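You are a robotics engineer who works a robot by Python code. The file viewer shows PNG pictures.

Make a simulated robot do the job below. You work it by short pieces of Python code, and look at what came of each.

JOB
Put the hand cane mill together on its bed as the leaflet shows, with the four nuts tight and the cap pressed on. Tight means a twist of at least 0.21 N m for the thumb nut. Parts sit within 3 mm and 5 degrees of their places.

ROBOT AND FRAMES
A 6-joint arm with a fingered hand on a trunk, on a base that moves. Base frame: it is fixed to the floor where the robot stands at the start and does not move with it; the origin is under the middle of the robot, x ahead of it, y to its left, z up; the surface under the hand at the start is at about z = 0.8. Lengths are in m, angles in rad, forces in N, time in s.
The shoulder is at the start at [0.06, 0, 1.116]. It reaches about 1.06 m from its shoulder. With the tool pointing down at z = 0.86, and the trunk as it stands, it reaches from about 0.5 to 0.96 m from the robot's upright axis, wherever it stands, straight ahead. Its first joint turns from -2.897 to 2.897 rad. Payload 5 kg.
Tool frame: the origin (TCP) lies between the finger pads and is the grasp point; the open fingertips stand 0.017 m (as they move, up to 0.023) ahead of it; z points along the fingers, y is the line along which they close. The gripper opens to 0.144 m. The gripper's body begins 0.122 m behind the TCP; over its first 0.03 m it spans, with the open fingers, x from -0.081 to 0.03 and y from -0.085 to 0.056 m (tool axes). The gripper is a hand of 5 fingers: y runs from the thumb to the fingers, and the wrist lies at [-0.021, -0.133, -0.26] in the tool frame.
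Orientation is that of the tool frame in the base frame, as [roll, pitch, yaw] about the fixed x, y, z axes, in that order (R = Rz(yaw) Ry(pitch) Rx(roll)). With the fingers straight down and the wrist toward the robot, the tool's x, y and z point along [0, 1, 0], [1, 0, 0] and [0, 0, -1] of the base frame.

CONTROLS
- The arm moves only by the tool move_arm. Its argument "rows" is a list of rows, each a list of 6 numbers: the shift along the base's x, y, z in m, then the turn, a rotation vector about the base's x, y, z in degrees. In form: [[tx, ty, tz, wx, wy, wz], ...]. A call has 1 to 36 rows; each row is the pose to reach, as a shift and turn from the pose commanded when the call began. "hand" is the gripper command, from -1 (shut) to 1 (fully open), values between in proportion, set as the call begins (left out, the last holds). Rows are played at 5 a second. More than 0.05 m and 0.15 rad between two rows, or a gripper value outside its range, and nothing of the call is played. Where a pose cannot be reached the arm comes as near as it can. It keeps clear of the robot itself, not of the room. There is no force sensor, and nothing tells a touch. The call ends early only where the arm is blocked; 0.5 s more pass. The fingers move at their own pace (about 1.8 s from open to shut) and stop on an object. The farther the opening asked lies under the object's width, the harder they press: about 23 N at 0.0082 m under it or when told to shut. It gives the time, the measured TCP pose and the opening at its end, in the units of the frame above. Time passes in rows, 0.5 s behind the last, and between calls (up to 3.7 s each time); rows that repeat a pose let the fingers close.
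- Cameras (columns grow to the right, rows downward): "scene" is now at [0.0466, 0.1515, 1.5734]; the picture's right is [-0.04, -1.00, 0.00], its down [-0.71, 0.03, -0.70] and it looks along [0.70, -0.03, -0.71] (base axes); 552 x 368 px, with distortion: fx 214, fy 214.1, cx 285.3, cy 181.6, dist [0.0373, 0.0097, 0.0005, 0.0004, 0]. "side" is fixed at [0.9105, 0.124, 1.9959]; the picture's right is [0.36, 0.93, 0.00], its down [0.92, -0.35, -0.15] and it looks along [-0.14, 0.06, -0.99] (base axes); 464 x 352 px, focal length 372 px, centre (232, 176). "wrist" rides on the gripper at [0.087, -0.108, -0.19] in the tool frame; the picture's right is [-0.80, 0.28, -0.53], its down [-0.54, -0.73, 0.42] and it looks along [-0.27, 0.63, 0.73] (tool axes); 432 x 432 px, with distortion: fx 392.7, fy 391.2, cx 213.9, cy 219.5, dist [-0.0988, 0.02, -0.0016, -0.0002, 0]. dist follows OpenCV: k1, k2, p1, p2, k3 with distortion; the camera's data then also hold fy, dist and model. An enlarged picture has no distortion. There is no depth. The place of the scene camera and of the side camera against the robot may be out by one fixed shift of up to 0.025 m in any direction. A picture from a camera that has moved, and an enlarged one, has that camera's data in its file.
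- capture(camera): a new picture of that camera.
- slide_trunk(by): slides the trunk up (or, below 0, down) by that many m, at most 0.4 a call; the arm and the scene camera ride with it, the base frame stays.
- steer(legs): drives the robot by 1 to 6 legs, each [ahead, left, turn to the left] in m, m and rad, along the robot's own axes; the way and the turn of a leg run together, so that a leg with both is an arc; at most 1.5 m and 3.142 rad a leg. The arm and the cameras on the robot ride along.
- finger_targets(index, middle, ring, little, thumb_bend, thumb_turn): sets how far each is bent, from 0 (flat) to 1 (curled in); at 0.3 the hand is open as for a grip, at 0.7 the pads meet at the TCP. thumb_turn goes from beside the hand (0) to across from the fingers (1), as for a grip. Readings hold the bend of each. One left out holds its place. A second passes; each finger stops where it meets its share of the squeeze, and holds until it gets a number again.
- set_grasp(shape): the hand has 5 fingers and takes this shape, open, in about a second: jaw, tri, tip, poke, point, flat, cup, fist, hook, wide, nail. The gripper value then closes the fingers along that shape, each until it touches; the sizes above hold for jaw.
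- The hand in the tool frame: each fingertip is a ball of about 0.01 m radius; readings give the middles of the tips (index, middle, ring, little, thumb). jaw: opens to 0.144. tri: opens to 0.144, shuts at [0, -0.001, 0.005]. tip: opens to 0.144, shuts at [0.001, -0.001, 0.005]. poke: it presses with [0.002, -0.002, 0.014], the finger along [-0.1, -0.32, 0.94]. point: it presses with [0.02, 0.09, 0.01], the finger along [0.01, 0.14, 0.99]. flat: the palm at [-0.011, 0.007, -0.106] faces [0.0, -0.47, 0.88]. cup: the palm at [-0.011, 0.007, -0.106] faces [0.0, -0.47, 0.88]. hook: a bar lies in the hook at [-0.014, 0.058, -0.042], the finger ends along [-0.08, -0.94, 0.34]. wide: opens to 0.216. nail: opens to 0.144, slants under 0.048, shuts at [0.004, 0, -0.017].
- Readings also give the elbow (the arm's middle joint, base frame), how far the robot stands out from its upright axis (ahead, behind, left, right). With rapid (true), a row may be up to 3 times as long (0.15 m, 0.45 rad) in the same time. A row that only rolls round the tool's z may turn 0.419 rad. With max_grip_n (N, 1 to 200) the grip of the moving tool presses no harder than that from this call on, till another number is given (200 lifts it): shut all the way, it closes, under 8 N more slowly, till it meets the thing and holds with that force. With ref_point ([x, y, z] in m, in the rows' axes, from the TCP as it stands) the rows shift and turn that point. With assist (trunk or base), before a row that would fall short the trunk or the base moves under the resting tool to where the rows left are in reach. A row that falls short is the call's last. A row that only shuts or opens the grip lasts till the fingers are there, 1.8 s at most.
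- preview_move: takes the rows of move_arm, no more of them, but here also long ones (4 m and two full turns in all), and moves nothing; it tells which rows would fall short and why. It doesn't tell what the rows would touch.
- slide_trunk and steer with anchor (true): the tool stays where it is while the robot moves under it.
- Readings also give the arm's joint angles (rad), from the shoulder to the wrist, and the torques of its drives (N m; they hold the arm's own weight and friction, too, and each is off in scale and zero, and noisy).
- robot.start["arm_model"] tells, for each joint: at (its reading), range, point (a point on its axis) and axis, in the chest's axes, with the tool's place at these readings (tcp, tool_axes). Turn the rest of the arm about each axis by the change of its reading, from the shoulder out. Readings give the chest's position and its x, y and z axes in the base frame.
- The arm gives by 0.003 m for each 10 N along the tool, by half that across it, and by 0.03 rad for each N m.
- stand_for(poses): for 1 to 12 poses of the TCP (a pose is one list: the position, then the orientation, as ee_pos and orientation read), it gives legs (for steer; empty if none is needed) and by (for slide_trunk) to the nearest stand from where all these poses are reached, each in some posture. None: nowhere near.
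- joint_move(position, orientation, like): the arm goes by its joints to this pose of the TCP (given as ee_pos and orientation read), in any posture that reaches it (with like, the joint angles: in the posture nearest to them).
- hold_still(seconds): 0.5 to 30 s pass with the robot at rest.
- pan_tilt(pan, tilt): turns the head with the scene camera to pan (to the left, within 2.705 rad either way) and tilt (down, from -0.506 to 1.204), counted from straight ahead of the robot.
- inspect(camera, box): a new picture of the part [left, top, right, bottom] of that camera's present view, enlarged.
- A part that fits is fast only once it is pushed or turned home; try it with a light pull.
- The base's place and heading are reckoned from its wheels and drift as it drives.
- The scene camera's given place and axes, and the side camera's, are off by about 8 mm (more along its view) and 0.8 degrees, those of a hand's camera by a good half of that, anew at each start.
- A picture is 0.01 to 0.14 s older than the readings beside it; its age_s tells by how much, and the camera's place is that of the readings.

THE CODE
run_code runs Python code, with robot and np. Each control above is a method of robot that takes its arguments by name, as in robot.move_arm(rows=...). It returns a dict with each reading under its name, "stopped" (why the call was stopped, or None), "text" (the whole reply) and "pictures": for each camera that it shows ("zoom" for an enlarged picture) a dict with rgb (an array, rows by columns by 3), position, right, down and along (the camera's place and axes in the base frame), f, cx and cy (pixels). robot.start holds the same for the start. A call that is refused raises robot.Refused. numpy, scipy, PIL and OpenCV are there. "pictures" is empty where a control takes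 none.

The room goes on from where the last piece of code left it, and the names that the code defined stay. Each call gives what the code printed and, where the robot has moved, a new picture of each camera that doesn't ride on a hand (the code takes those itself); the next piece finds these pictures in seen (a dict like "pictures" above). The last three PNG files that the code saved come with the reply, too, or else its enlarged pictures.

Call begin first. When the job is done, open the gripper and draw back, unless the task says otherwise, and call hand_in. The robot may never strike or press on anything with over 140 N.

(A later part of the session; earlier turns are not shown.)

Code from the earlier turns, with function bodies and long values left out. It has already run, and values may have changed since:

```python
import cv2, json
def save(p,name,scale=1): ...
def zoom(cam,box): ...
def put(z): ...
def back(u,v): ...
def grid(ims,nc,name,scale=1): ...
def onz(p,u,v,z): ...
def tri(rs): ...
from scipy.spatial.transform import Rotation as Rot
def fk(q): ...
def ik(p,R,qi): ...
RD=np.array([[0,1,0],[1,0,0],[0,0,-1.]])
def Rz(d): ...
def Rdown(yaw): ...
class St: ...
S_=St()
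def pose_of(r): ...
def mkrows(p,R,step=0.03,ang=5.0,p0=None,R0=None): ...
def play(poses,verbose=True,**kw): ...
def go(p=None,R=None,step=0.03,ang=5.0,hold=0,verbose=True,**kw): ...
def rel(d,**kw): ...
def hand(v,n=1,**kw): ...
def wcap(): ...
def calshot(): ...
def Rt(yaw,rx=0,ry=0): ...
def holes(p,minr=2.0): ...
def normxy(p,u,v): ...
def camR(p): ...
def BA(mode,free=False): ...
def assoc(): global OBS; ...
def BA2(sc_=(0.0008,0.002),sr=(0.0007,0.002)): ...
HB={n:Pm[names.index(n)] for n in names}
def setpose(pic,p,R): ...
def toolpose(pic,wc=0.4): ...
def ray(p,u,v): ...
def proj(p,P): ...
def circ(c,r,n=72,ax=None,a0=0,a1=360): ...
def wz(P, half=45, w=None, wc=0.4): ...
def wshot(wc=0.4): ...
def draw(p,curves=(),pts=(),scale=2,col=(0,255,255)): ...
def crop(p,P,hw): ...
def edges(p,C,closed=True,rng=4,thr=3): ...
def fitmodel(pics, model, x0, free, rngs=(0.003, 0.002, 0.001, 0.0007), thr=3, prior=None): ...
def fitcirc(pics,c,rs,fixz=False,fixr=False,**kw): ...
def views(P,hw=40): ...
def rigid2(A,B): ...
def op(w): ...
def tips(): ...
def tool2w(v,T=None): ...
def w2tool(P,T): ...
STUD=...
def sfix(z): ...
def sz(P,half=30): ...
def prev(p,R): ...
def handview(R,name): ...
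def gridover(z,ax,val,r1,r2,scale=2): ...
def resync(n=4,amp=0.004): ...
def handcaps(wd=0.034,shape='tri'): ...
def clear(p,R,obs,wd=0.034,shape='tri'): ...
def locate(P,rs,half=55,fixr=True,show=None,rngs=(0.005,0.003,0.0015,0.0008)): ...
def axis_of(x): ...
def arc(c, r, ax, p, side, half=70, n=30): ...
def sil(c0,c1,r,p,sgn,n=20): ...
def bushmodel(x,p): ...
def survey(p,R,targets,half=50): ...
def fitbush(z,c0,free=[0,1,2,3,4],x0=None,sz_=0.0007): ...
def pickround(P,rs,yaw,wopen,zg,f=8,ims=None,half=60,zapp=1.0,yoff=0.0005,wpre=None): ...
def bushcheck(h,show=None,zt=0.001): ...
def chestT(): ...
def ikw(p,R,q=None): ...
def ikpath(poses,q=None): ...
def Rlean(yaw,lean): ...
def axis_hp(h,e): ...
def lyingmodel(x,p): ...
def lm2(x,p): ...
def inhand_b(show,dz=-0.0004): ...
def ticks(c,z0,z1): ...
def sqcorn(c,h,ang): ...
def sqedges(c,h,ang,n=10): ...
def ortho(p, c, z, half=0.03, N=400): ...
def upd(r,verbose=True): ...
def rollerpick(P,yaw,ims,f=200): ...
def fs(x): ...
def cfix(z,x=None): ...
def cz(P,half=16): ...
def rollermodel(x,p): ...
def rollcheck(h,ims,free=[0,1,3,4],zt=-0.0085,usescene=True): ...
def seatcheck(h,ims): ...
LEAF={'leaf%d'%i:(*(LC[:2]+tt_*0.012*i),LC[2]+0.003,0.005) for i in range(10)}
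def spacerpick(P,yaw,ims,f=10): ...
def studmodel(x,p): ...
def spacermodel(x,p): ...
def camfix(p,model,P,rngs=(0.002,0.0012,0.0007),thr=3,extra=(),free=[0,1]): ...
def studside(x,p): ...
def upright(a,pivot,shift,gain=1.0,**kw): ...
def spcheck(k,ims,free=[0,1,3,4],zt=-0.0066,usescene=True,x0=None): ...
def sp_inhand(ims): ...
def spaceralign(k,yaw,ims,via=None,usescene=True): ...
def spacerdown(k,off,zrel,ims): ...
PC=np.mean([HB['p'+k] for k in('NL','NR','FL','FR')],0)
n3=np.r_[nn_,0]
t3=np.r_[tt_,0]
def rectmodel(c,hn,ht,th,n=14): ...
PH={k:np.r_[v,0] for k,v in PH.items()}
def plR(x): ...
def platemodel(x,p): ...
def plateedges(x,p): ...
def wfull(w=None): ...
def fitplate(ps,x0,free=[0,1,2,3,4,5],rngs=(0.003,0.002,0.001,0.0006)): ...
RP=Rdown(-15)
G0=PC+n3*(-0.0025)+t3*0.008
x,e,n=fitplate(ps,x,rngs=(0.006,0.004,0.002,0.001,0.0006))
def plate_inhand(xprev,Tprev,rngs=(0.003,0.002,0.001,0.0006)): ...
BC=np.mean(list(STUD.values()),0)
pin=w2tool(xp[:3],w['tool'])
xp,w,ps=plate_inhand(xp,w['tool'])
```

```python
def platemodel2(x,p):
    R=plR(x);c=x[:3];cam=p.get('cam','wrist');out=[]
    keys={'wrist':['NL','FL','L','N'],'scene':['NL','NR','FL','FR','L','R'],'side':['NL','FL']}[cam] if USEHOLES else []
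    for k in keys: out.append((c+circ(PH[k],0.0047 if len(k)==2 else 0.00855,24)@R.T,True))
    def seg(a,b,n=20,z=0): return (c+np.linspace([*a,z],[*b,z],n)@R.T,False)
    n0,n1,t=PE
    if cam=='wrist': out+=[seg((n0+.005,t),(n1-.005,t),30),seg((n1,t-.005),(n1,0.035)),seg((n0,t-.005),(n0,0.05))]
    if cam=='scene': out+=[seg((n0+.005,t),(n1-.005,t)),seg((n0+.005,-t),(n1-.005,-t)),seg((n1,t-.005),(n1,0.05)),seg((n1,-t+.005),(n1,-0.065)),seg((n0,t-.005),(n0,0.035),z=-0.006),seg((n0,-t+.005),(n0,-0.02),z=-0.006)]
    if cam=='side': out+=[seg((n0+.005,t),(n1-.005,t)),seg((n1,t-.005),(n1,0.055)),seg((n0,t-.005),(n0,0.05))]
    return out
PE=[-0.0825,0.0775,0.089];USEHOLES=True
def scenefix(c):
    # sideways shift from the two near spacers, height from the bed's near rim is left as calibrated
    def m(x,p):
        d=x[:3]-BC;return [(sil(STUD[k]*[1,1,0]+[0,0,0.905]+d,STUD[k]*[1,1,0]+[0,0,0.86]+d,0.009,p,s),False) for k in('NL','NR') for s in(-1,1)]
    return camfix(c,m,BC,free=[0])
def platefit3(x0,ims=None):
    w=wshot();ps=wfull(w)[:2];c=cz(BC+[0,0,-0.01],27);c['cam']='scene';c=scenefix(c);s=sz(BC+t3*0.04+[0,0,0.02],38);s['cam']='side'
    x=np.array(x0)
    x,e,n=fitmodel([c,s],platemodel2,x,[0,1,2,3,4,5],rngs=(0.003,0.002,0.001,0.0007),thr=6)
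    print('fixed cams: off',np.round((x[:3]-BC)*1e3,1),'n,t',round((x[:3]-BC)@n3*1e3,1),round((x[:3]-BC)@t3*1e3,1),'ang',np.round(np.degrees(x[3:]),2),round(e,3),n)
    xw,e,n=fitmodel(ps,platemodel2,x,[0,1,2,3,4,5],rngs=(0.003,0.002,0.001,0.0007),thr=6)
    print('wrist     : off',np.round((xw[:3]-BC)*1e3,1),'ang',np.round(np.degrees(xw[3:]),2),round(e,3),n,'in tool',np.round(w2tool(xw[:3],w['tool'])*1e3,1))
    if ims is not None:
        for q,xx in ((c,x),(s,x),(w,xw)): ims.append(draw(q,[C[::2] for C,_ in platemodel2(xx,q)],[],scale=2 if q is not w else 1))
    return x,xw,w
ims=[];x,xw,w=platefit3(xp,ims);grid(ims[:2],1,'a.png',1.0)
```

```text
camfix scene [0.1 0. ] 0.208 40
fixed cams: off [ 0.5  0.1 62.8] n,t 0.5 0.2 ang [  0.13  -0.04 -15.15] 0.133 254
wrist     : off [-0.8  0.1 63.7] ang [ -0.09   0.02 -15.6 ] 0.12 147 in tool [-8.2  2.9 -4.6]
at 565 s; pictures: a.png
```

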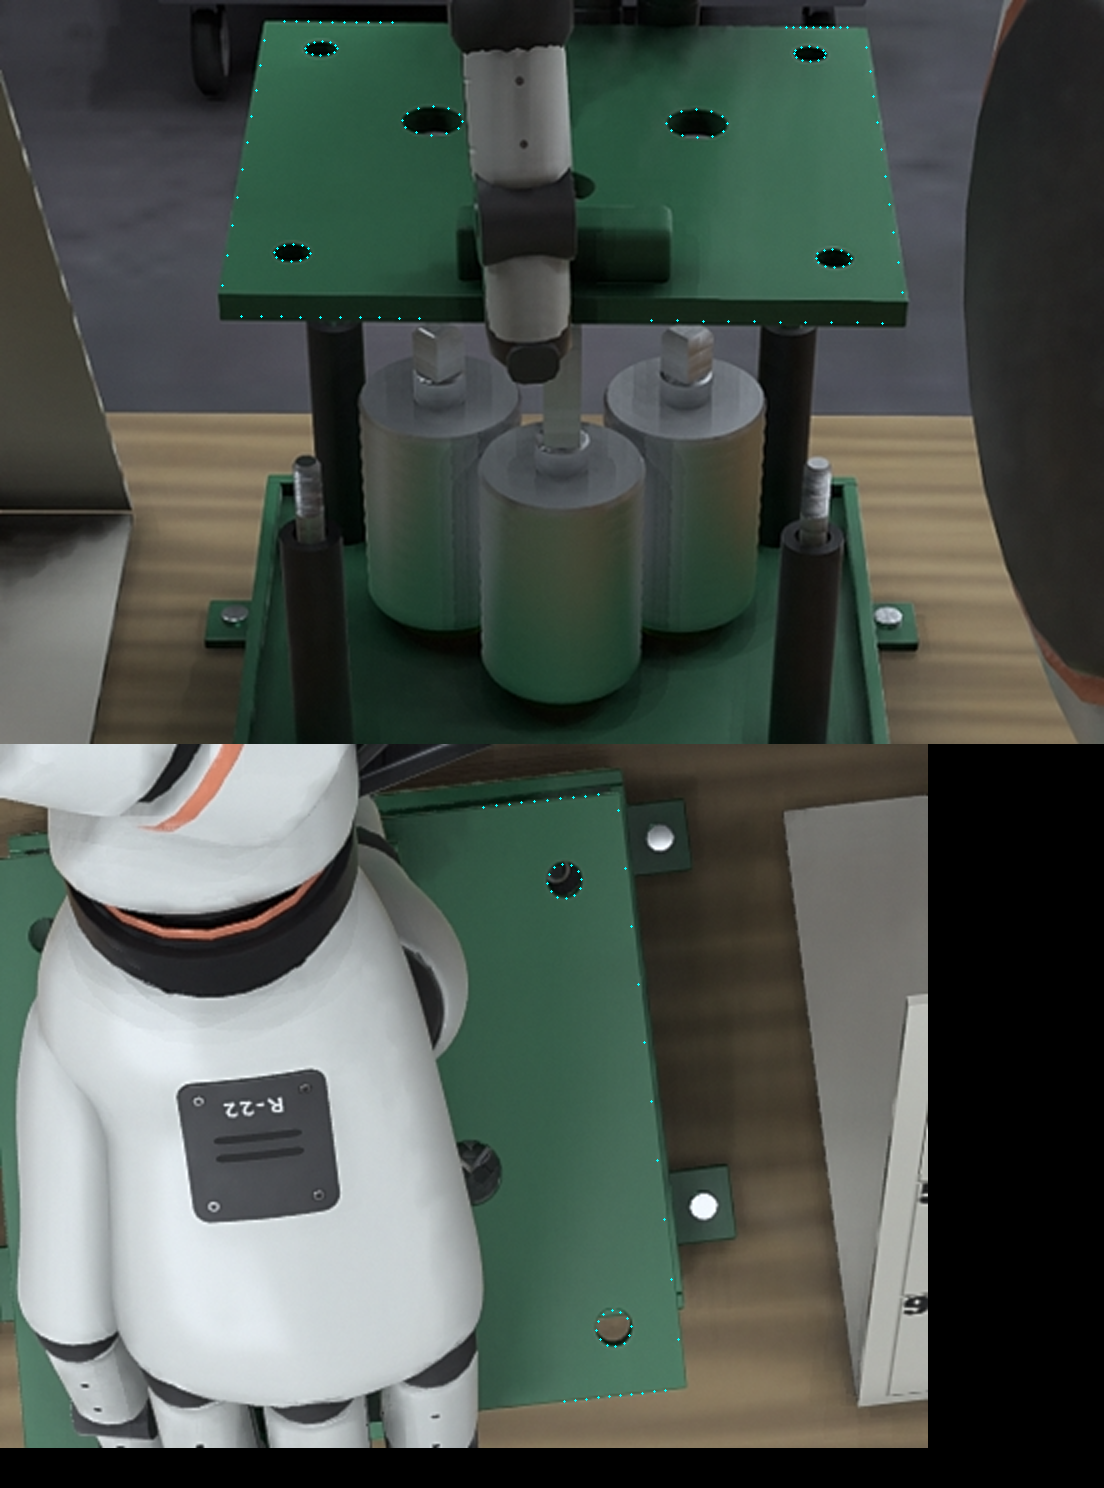

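```python
def platecorr(x,dz,gain=0.8,**kw):
    Q=Rot.from_rotvec([-x[3]*gain*0.7,-x[4]*gain*0.7,(np.radians(-14.99)-x[5])*gain]).as_matrix();c=x[:3]
    sh=np.r_[(BC-c)[:2]*gain,dz]
    go(c+Q@(S_.p-c)+sh,Q@S_.R,**kw);y=x.copy();y[:3]+=sh;return y
x=platecorr(x,-0.026,step=0.004,hold=1)
x,xw,w=platefit3(x)
x=platecorr(x,-0.012,step=0.002,hold=1)
x,xw,w=platefit3(x)
assert np.abs(x[3:5]).max()<0.02
x=platecorr(x,-0.0135,step=0.003,hold=1)
ims=[];x,xw,w=platefit3(x,ims);grid(ims[:2],1,'a.png',1.0)
```

```text
t=566.5 pos [0.994  0.0745 0.9747] err mm [0.3 0.7 0.7] deg [ 0.27  0.26 -0.25] w 0.1579 stop None
   camfix scene [0.16 0.  ] 0.284 40
fixed cams: off [ 0.4  0.2 35.9] n,t 0.3 0.3 ang [  0.1    0.02 -15.09] 0.13 252
wrist     : off [-0.6 -0.  36.4] ang [ -0.2    0.19 -15.46] 0.161 145 in tool [-8.2  3.  -4.7]
t=568.3 pos [0.9943 0.0734 0.9633] err mm [ 0.9 -0.3  1.3] deg [ 0.29  0.16 -0.44] w 0.1578 stop None
   camfix scene [-1.15  0.  ] 0.183 40
fixed cams: off [-0.9 -0.4 24.4] n,t -0.8 -0.6 ang [ -0.2   -0.42 -15.51] 0.133 252
wrist     : off [-1.1 -0.1 25.2] ang [ -0.11   0.31 -15.39] 0.152 156 in tool [-8.3  2.8 -5. ]
t=569.7 pos [0.993  0.0727 0.9484] err mm [-1.  -1.3 -0.1] deg [ 0.17 -0.13 -0.23] w 0.1578 stop None
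   camfix scene [0.11 0.  ] 0.296 40
fixed cams: off [-0.2  0.8 10.3] n,t -0.4 0.7 ang [ -0.09  -0.27 -14.98] 0.149 265
wrist     : off [-1.1  0.3 11.1] ang [ -0.2    0.22 -14.89] 0.109 149 in tool [-8.2  2.9 -4.8]
at 570 s; pictures: scene, side, a.png
```

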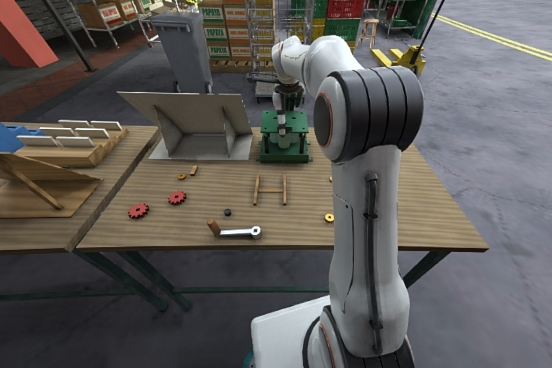

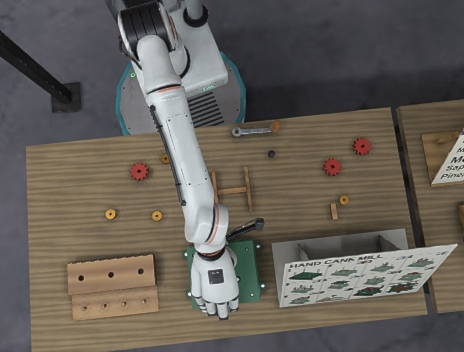

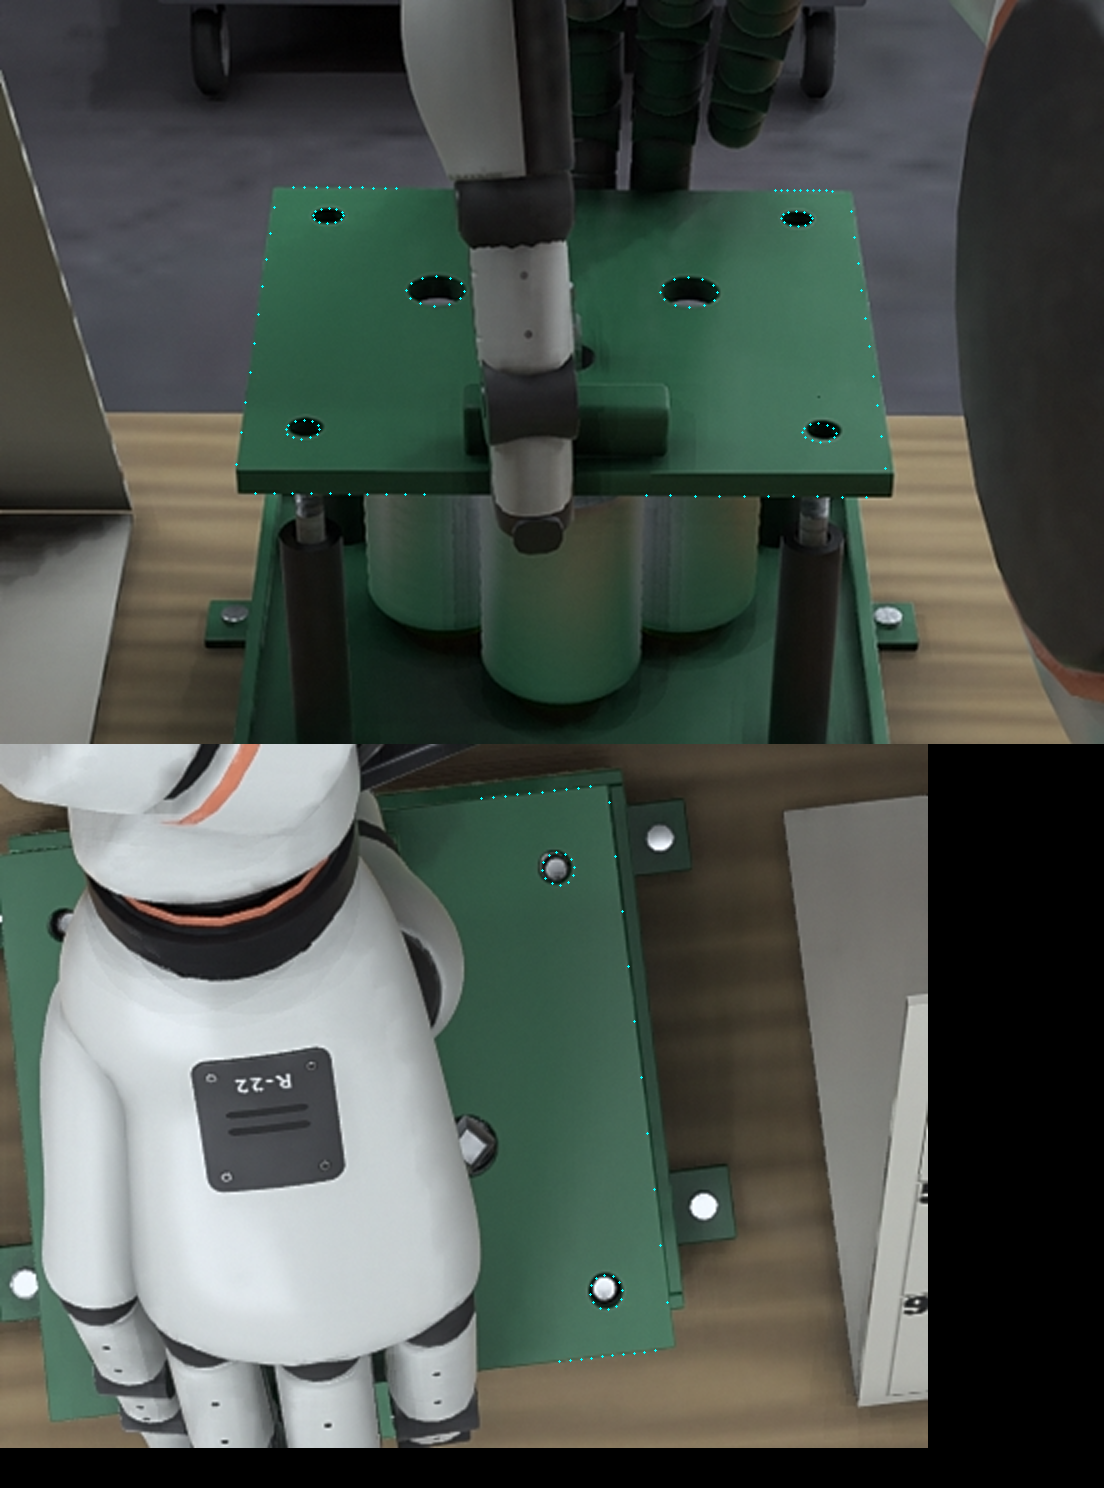

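```python
rel([0.0002,-0.0004,-0.010],step=0.0015,hold=1);x[2]-=0.010;print(S_.r['joint torques'])
x,xw,w=platefit3(x)
assert np.abs(x[3:5]).max()<0.015 and x[2]-BC[2]<0.002
rel([0,0,-0.0165],step=0.0015,hold=1);x[2]-=0.0165;print(S_.r['joint torques'])
ims=[];x,xw,w=platefit3(x,ims);grid(ims[:2],1,'a.png',1.0)
```

```text
t=571.6 pos [0.9943 0.0734 0.9393] err mm [ 0.1 -0.2  0.8] deg [ 0.17 -0.13 -0.17] w 0.1576 stop None
[-0.33, -38.28, -0.2, -21.37, -0.32, -2.74, -0.13]
   camfix scene [0.12 0.  ] 0.276 39
fixed cams: off [ 0.   0.6 -0.2] n,t -0.1 0.6 ang [  0.16  -0.39 -15.05] 0.154 259
wrist     : off [-0.8  0.1  1.1] ang [  0.19  -0.04 -15.12] 0.164 144 in tool [-8.2  2.7 -4.3]
t=574.3 pos [0.9941 0.0742 0.9289] err mm [-0.1  0.6  6.9] deg [ 0.5   0.91 -0.17] w 0.1574 stop None
WARN off [-0.1  0.6  6.9] [ 0.5  0.9 -0.2] [0.068, 0.435, 0.0, 1.4, -0.379, 0.806, 0.077]
[-2.52, -29.67, -0.04, -16.04, -0.19, -1.87, -0.12]
   camfix scene [-0.04  0.  ] 0.214 34
fixed cams: off [  0.3   0.9 -15.8] n,t 0.1 0.9 ang [  1.47  -1.47 -14.74] 0.11 131
wrist     : off [-1.8  1.6 -6.6] ang [  0.87   2.17 -14.6 ] 0.06 134 in tool [-7.7  1.4 -7.2]
at 575 s; pictures: scene, side, a.png
```

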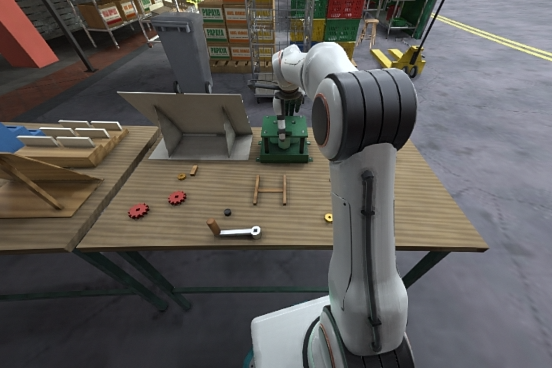

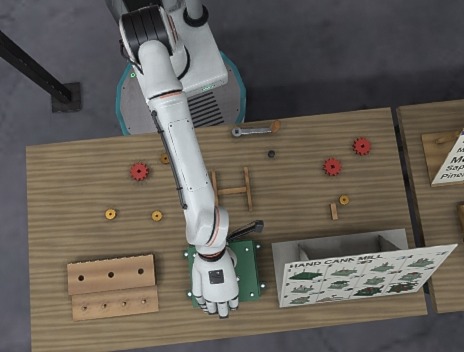

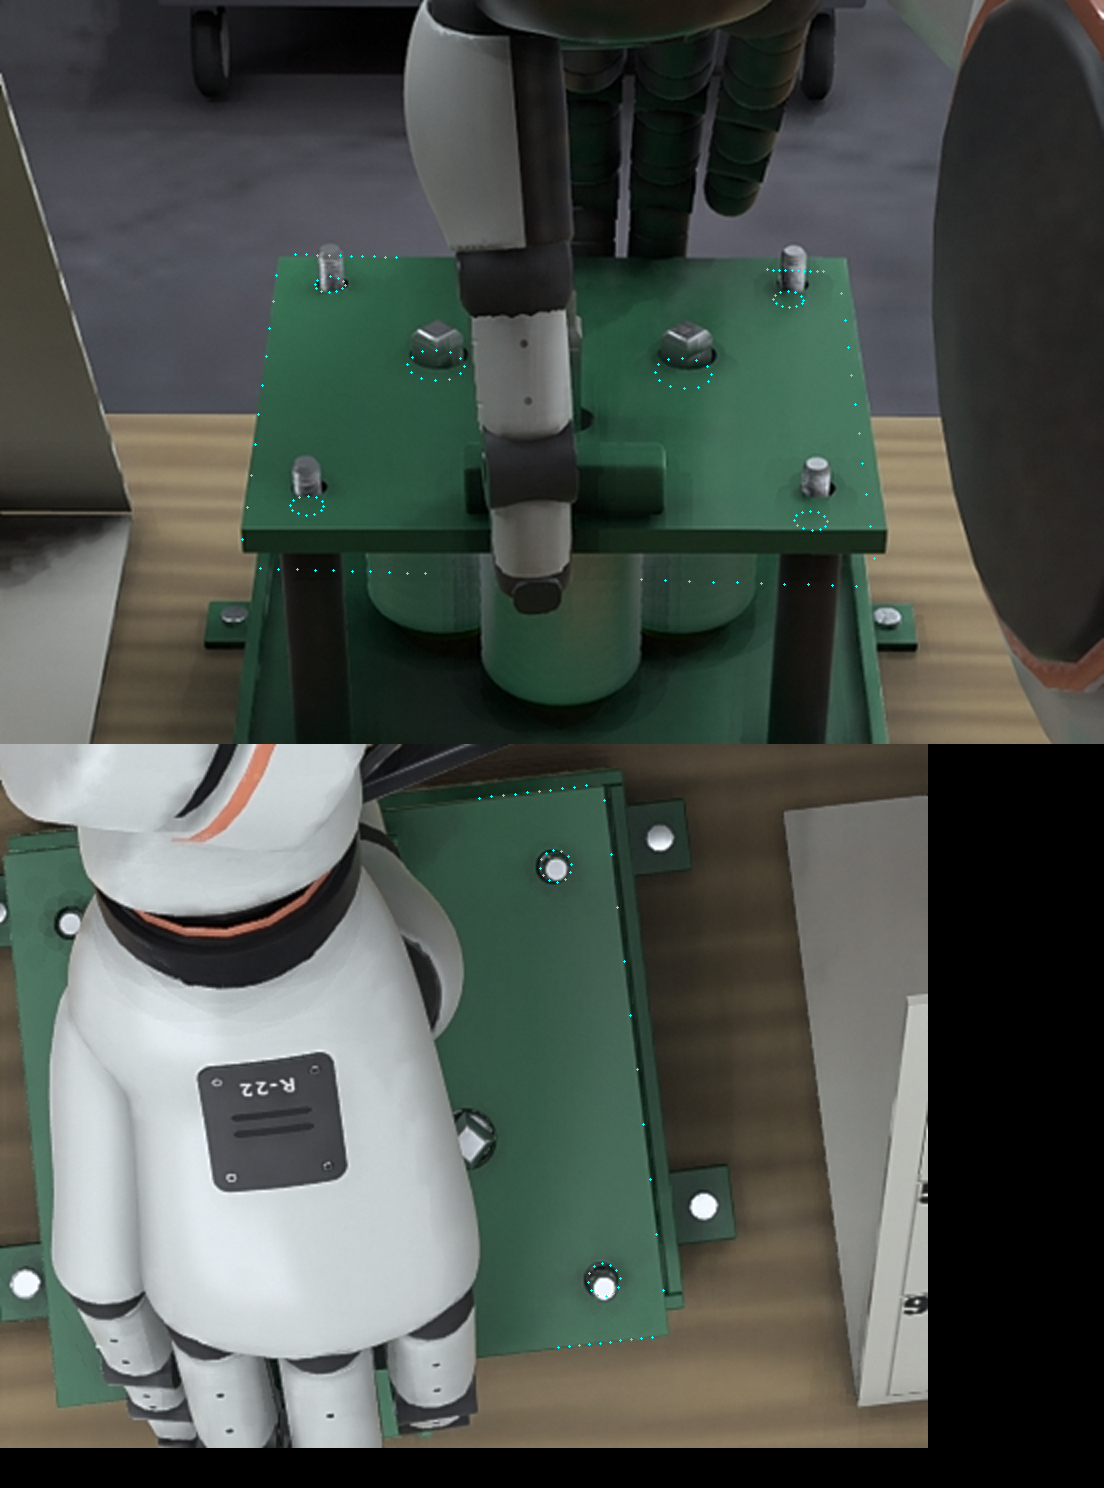

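```python
rel([0,0,0.005],step=0.002,hold=1);print(S_.r['joint torques'])
x=np.r_[BC+[0,0,-0.0075],0.0,0.02,np.radians(-15)]
ims=[];x,xw,w=platefit3(x,ims)
w=wshot();ims=[wz(HB['bN']*[1,1,0]+[0,0,0.935],35,w),wz(HB['bL']*[1,1,0]+[0,0,0.935],35,w),wz(STUD['NL'],35,w),wz(STUD['FL'],35,w),sz(HB['bL']*[1,1,0]+[0,0,0.935],12),cz(HB['bR']*[1,1,0]+[0,0,0.935],8)]
grid(ims,3,'a.png',1.1)
```

```text
t=575.4 pos [0.9934 0.0737 0.9289] err mm [-0.8  0.1  1.9] deg [ 0.4   0.52 -0.23] w 0.1574 stop None
[-0.15, -34.91, -0.16, -18.73, -0.36, -2.19, -0.2]
   camfix scene [-0.09  0.  ] 0.215 35
fixed cams: off [ 0.6  0.6 -9.5] n,t 0.4 0.8 ang [  0.28   1.66 -14.58] 0.14 194
wrist     : off [-1.   0.8 -7.4] ang [  1.03   2.45 -14.7 ] 0.065 123 in tool [-7.6  2.6 -6.9]
at 575 s; pictures: scene, side, a.png
```

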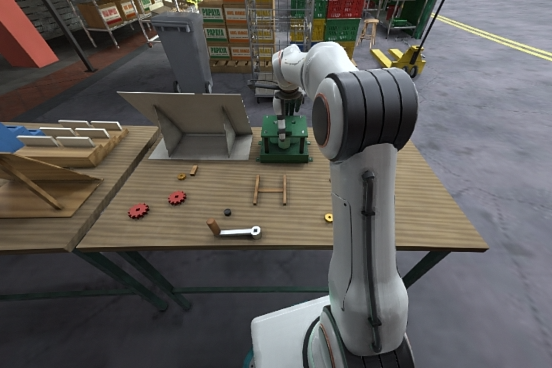

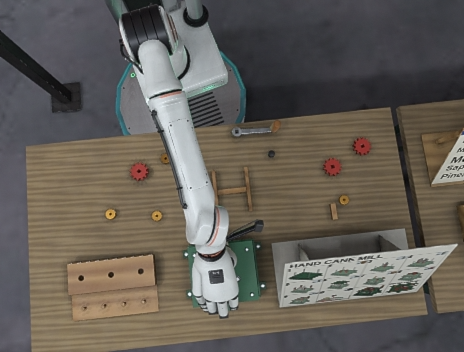

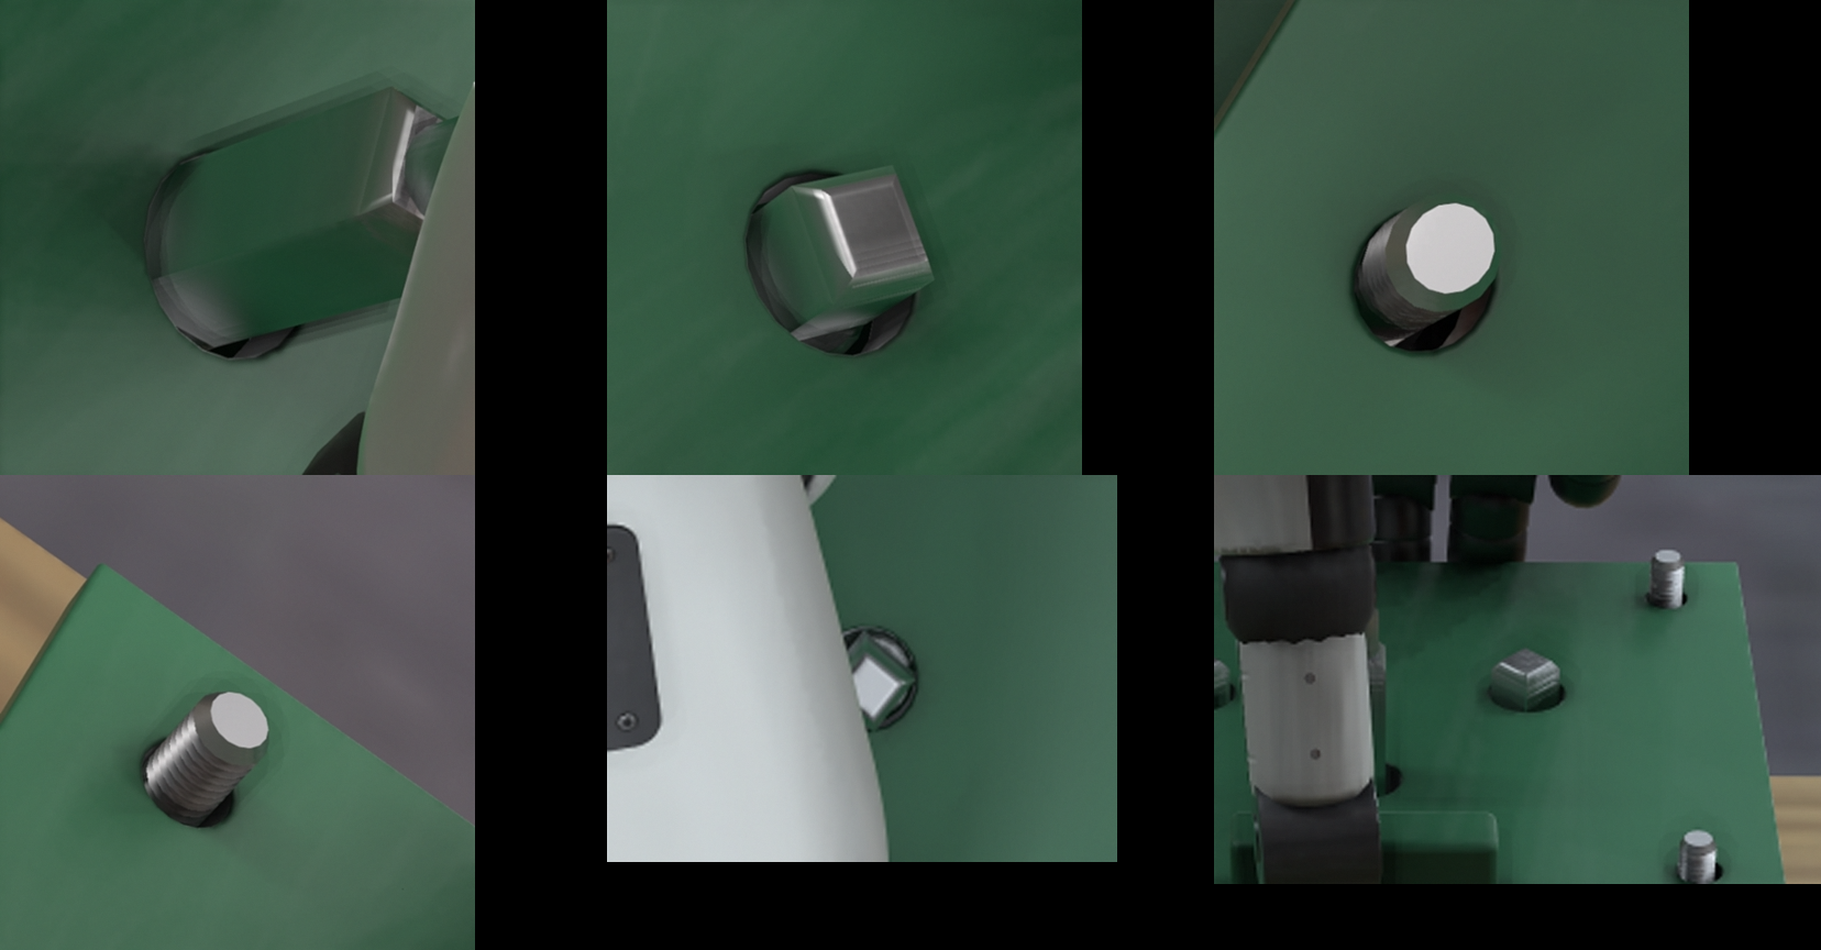

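```python
base=S_.p.copy()
for k,(dn,dt) in enumerate([(0,0.0012),(0.0012,0.0012),(-0.0012,0.0012),(0.0015,0),(-0.0015,0),(0,-0.0012)]):
    go(base+n3*dn+t3*dt+[0,0,-0.001],hold=1,verbose=False)
    p,_=pose_of(S_.r);print(dn,dt,np.round((p-S_.p)*1e3,1),S_.r['joint torques'])
    if S_.r['joint torques'][3]<-20.3: break
x,xw,w=platefit3(x)
grid([cz(BC+[0,0,-0.01],24)],1,'a.png',1.6)
```

```text
0 0.0012 [ 0.5 -0.5  0.1] [-1.51, -38.51, -0.14, -21.45, -0.39, -2.75, -0.03]
   camfix scene [0.02 0.  ] 0.168 45
fixed cams: off [ 0.8  1.3 -9.5] n,t 0.4 1.5 ang [  0.49   2.78 -14.58] 0.15 228
wrist     : off [  0.    1.6 -11.2] ang [  0.15   1.13 -14.79] 0.073 122 in tool [-7.8  3.  -5.1]
at 576 s; pictures: scene, side, a.png
```

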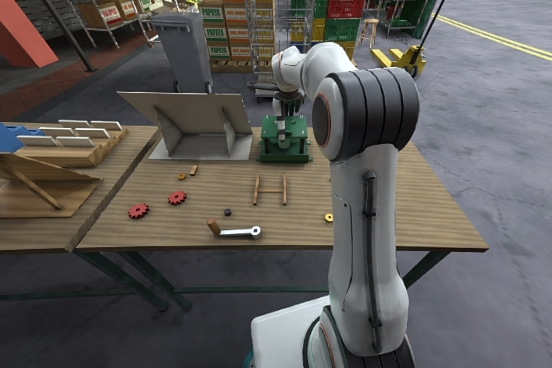

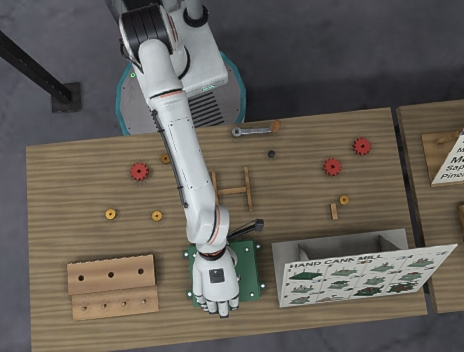

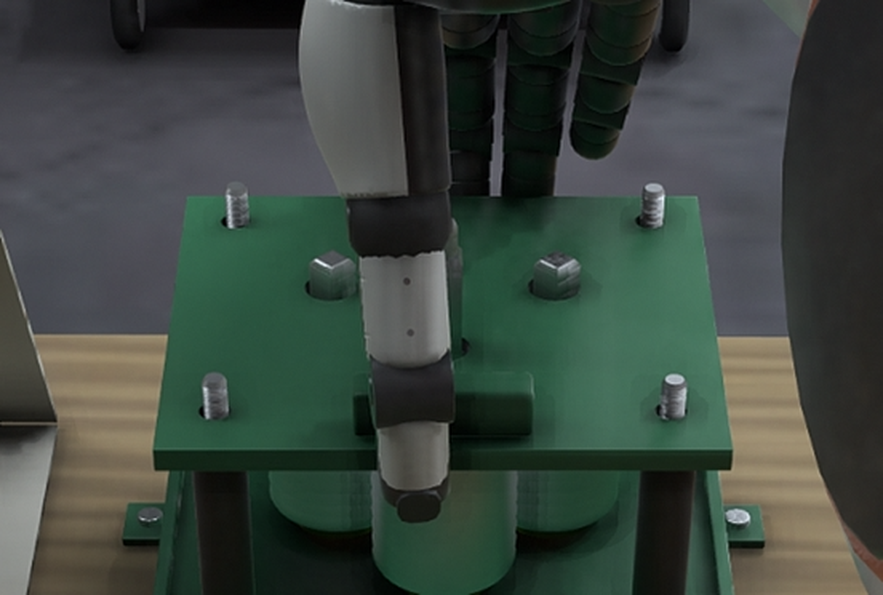

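```python
for k in range(3):
    rel(-t3*0.0002+[0,0,-0.0024],step=0.0012,hold=1);print(S_.r['joint torques'])
x=np.r_[BC+[0,0,-0.0175],0.0,0.0,np.radians(-15)]
ims=[];x,xw,w=platefit3(x,ims);grid(ims[:1],1,'a.png',1.0)
```

```text
t=577.0 pos [0.9935 0.0752 0.924 ] err mm [-1.   0.6  0.4] deg [ 0.29 -0.1  -0.23] w 0.1574 stop None
[-0.94, -38.01, -0.35, -21.62, -0.35, -2.79, -0.04]
t=578.0 pos [0.9937 0.0746 0.9227] err mm [-0.7  0.2  1.5] deg [ 0.29 -0.1  -0.23] w 0.1574 stop None
[-1.2, -38.31, 0.03, -21.15, -0.37, -2.66, -0.02]
t=579.2 pos [0.995  0.0744 0.9226] err mm [0.6 0.2 3.8] deg [ 0.18 -0.32 -0.17] w 0.1574 stop None
[0.07, -32.8, 0.03, -18.76, -0.51, -2.04, -0.2]
   camfix scene [-0.05  0.  ] 0.188 39
fixed cams: off [  0.6   1.3 -17.3] n,t 0.2 1.4 ang [ -0.27  -0.42 -14.79] 0.161 237
wrist     : off [ -2.8   2.4 -10.5] ang [  0.62   2.56 -14.79] 0.064 118 in tool [ -7.2   0.3 -10.7]
at 579 s; pictures: scene, side, a.png
```

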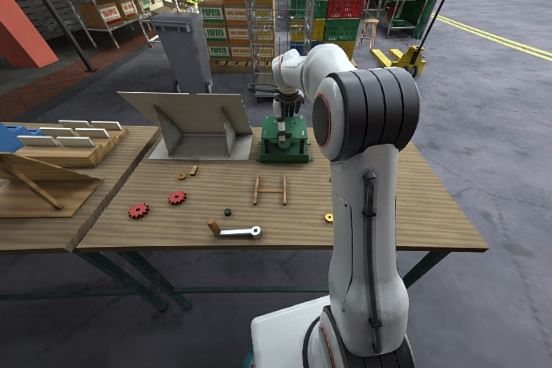

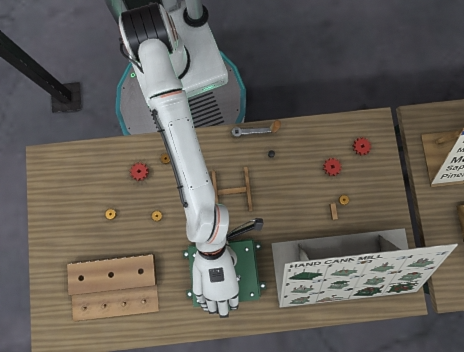

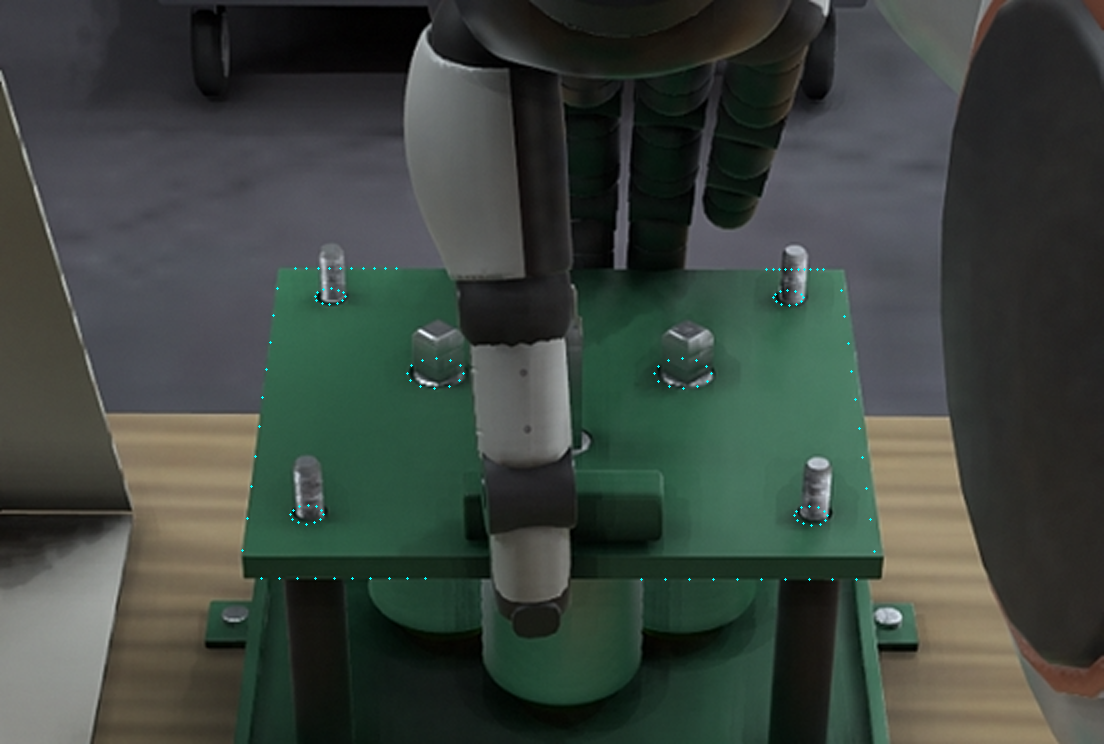

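```python
rel([0,0,0.002],verbose=False)
hand(0.182/0.108-1,n=2)
rel([0,0,0.04],step=0.008,verbose=False)
rel([0,0,0.07],step=0.02,verbose=False)
go((0.88,-0.03,1.04),Rdown(0),verbose=False)
r=robot.set_grasp(shape='tri')
go((0.84,-0.02,0.96),Rt(15,0,-20),hand=op(0.06),hold=1)
w=wshot();ims=[w,wz(STUD['NR']-[0,0,0.02],40,w),wz(STUD['NL']-[0,0,0.02],40,w)]
c=cz(BC+[0,0,-0.03],28);c['cam']='scene';c=scenefix(c);s=sz(BC,38);s['cam']='side'
x,e,n=fitmodel([c,s],platemodel2,np.r_[BC+[0,0,-0.0165],0,0,np.radians(-15)],[0,1,2,3,4,5],rngs=(0.003,0.002,0.001,0.0007),thr=6);print(x[:3],(x[:3]-BC)*1e3,np.degrees(x[3:]),e)
grid(ims+[c,s],3,'a.png',1.15)
```

```text
t=581.2 pos [0.9946 0.0743 0.9226] err mm [0.2 0.1 1.8] deg [ 0.17 -0.13 -0.23] w 0.1827 stop None
t=588.5 pos [ 0.8386 -0.02    0.9601] err mm [-1.4  0.   0.1] deg [ 0.18 -0.1  -0.07] w 0.0596 stop None
   camfix scene [0.14 0.  ] 0.176 39
[0.9954 0.0665 0.9254] [  0.1021   1.6625 -16.8624] [ -0.3895  -0.3437 -15.0288] 0.16346134715122496
at 589 s; pictures: scene, side, a.png
```

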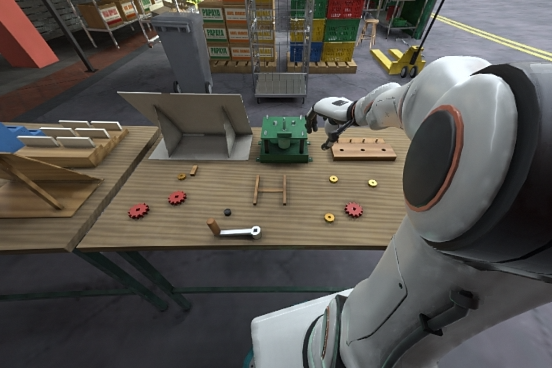

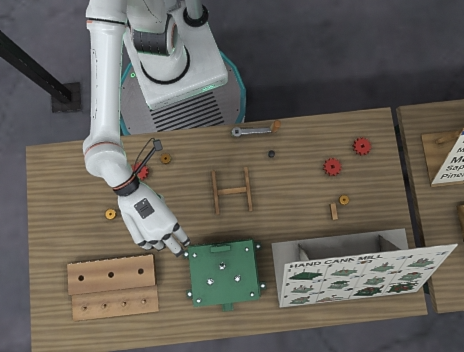

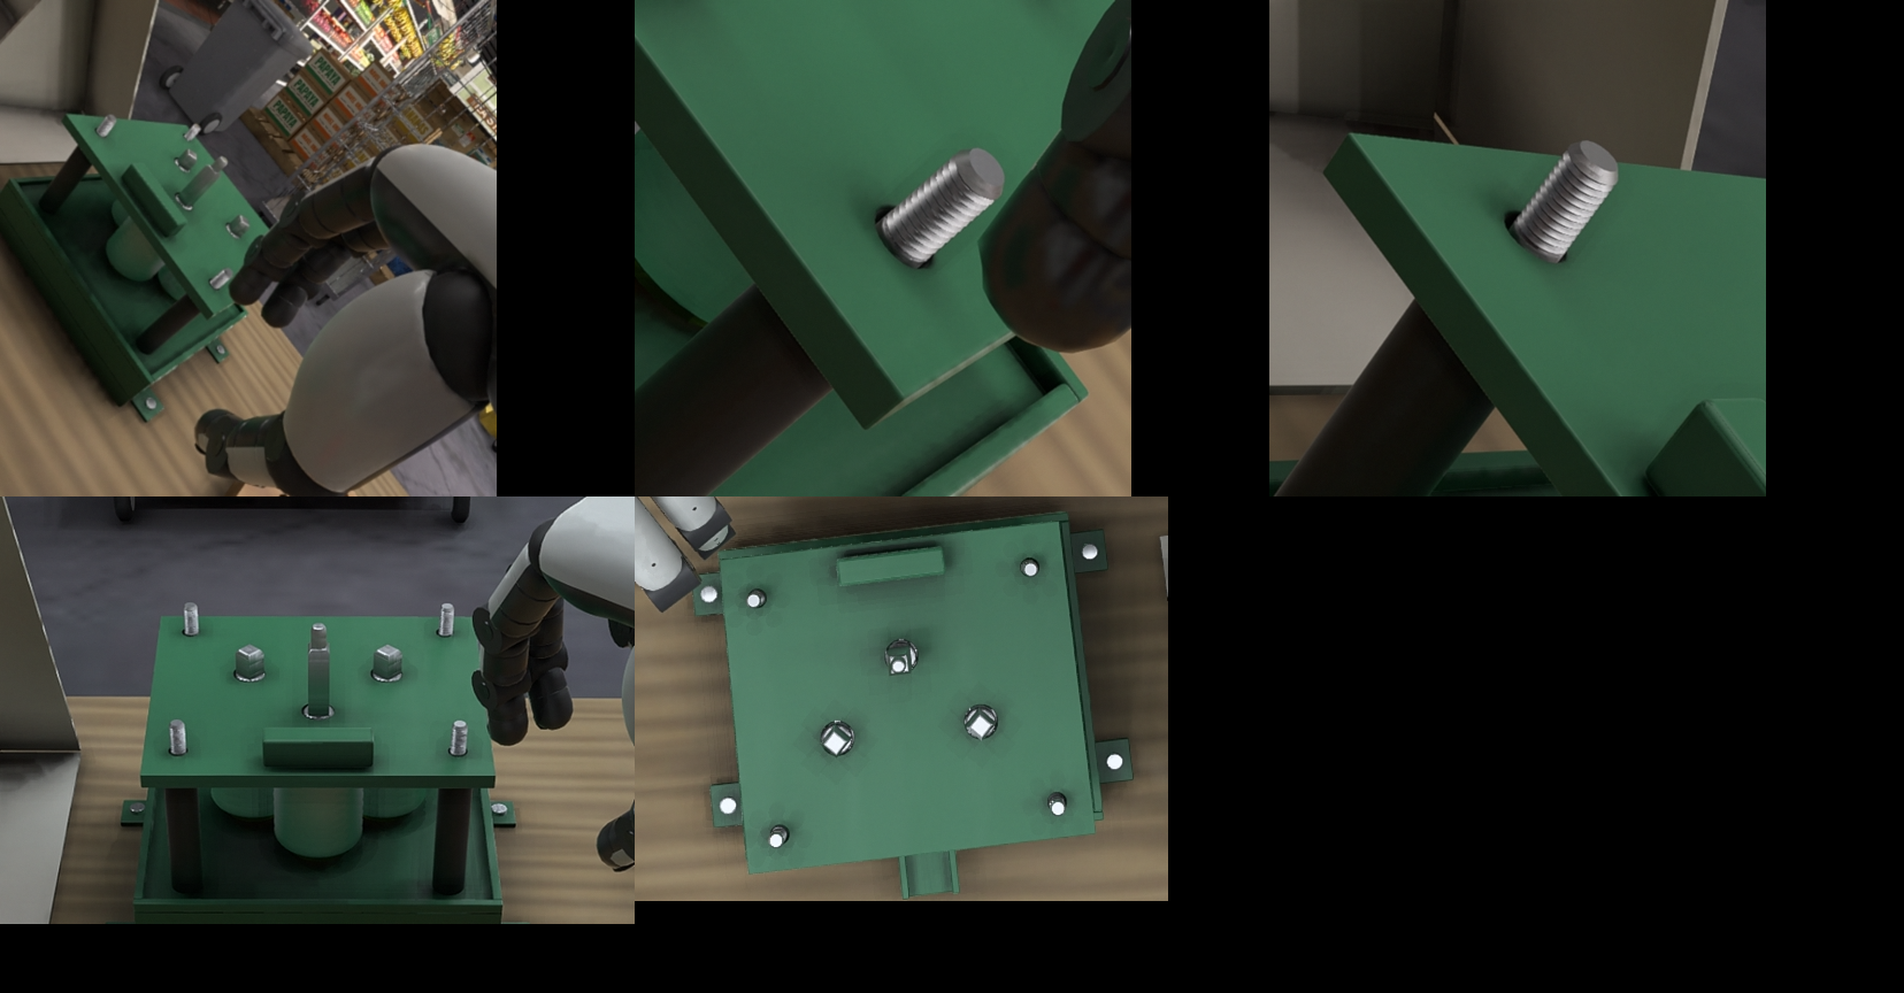

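```python
go((0.82,-0.04,1.0),Rdown(0),verbose=False)
ZP=0.926
OB4={k:(v[0],v[1],v[2],0.004) for k,v in STUD.items()}
for k in 'NLR': OB4['s'+k]=(*HB['b'+k][:2],0.982 if k=='N' else 0.943,0.008)
for i,t in enumerate(np.linspace(-0.021,0.021,8)): OB4['tab%d'%i]=(*(BC-n3*0.0705+t3*t)[:2],0.9425,0.008)
OB4.update(LEAF)
for k in STUD:
    ob={n:v for n,v in OB4.items() if n!=k}
    print(k,[(y,round(clear(np.r_[STUD[k][:2],0.9415],Rdown(y),ob,0.04)[0]*1e3),clear(np.r_[STUD[k][:2],0.9415],Rdown(y),ob,0.04)[1]) for y in range(-110,101,10)])
    out=[]
    for sg in(-1,1):
        q=np.array([0.2,0.6,0,0.9,0,1.3,-0.8])
        for y in range(0,130,10):
            q,e=ikw(np.r_[STUD[k][:2],0.955],Rdown(sg*y),q)
            if e>1e-3: break
            out.append((sg*y,round(float(q[3]),2),round(float(q[5]),2)))
    print('   ',sorted(set(out)))
```

```text
NL [(-110, -10, 'tab7'), (-100, -12, 'tab7'), (-90, -9, 'tab7'), (-80, -1, 'tab7'), (-70, -6, 'sN'), (-60, -7, 'sN'), (-50, 1, 'sN'), (-40, 12, 'sN'), (-30, 8, 'sN'), (-20, 8, 'sN'), (-10, 6, 'sN'), (0, 8, 'sN'), (10, 11, 'sN'), (20, 14, 'sN'), (30, 12, 'tab7'), (40, 6, 'tab7'), (50, 2, 'tab7'), (60, -1, 'tab7'), (70, -1, 'tab7'), (80, 2, 'tab7'), (90, 7, 'tab7'), (100, 4, 'leaf0')]
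    [(-100, 0.64, 2.36), (-90, 0.85, 2.09), (-80, 1.01, 1.86), (-70, 1.15, 1.66), (-60, 1.26, 1.48), (-50, 1.35, 1.31), (-40, 1.42, 1.14), (-30, 1.48, 1.0), (-20, 1.51, 0.88), (-10, 1.53, 0.8), (0, 1.53, 0.78), (10, 1.5, 0.8), (20, 1.46, 0.88), (30, 1.4, 1.0), (40, 1.32, 1.15), (50, 1.22, 1.31), (60, 1.1, 1.48), (70, 0.96, 1.67), (80, 0.79, 1.89), (90, 0.54, 2.16)]
NR [(-110, 3, 'tab0'), (-100, 0, 'tab0'), (-90, -1, 'tab0'), (-80, 1, 'tab0'), (-70, 5, 'tab0'), (-60, 11, 'tab0'), (-50, 17, 'tab0'), (-40, 23, 'tab0'), (-30, 28, 'sR'), (-20, 25, 'sR'), (-10, 23, 'sR'), (0, 21, 'sR'), (10, 14, 'sR'), (20, 11, 'sR'), (30, 10, 'sN'), (40, 7, 'tab0'), (50, -2, 'sN'), (60, -8, 'sN'), (70, -3, 'sN'), (80, -1, 'tab0'), (90, -9, 'tab0'), (100, -11, 'tab0')]
    [(-120, 0.74, 2.44), (-110, 0.92, 2.18), (-100, 1.07, 1.96), (-90, 1.2, 1.77), (-80, 1.31, 1.58), (-70, 1.4, 1.41), (-60, 1.48, 1.24), (-50, 1.55, 1.09), (-40, 1.59, 0.95), (-30, 1.62, 0.83), (-20, 1.64, 0.76), (-10, 1.63, 0.75), (0, 1.6, 0.79), (10, 1.56, 0.88), (20, 1.5, 1.0), (30, 1.42, 1.15), (40, 1.33, 1.31), (50, 1.22, 1.48), (60, 1.1, 1.66), (70, 0.96, 1.85), (80, 0.79, 2.07), (90, 0.56, 2.35)]
FL [(-110, 10, 'sL'), (-100, 15, 'leaf0'), (-90, 17, 'leaf0'), (-80, 23, 'leaf0'), (-70, 27, 'leaf0'), (-60, 28, 'leaf0'), (-50, 29, 'leaf0'), (-40, 31, 'sL'), (-30, 26, 'sL'), (-20, 20, 'sL'), (-10, 15, 'sL'), (0, 9, 'sL'), (10, 5, 'sL'), (20, 3, 'sL'), (30, 3, 'sL'), (40, 6, 'sL'), (50, 11, 'sL'), (60, 16, 'sL'), (70, 22, 'sL'), (80, 28, 'sL'), (90, 27, 'leafb4'), (100, 20, 'leafb4')]
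    [(-60, 0.34, 1.81), (-50, 0.66, 1.52), (-40, 0.81, 1.33), (-30, 0.9, 1.18), (-20, 0.95, 1.07), (-10, 0.97, 1.01), (0, 0.96, 1.0), (10, 0.91, 1.05), (20, 0.82, 1.15), (30, 0.69, 1.3), (40, 0.42, 1.54)]
FR [(-110, 29, 'sR'), (-100, 23, 'sR'), (-90, 17, 'sR'), (-80, 12, 'sR'), (-70, 7, 'sR'), (-60, 3, 'sR'), (-50, 3, 'sR'), (-40, 4, 'sR'), (-30, 8, 'sR'), (-20, 13, 'sR'), (-10, 19, 'sR'), (0, 26, 'sR'), (10, 31, 'sR'), (20, 37, 'sR'), (30, 38, 'sR'), (40, 33, 'sR'), (50, 27, 'sR'), (60, 22, 'sR'), (70, 16, 'sR'), (80, 11, 'sR'), (90, 5, 'sR'), (100, 2, 'sR')]
    [(-80, 0.43, 1.91), (-70, 0.72, 1.63), (-60, 0.87, 1.42), (-50, 0.98, 1.25), (-40, 1.06, 1.11), (-30, 1.1, 1.0), (-20, 1.11, 0.94), (-10, 1.1, 0.93), (0, 1.06, 0.98), (10, 0.99, 1.08), (20, 0.88, 1.22), (30, 0.73, 1.4), (40, 0.46, 1.65)]
at 591 s; pictures: scene, side
```

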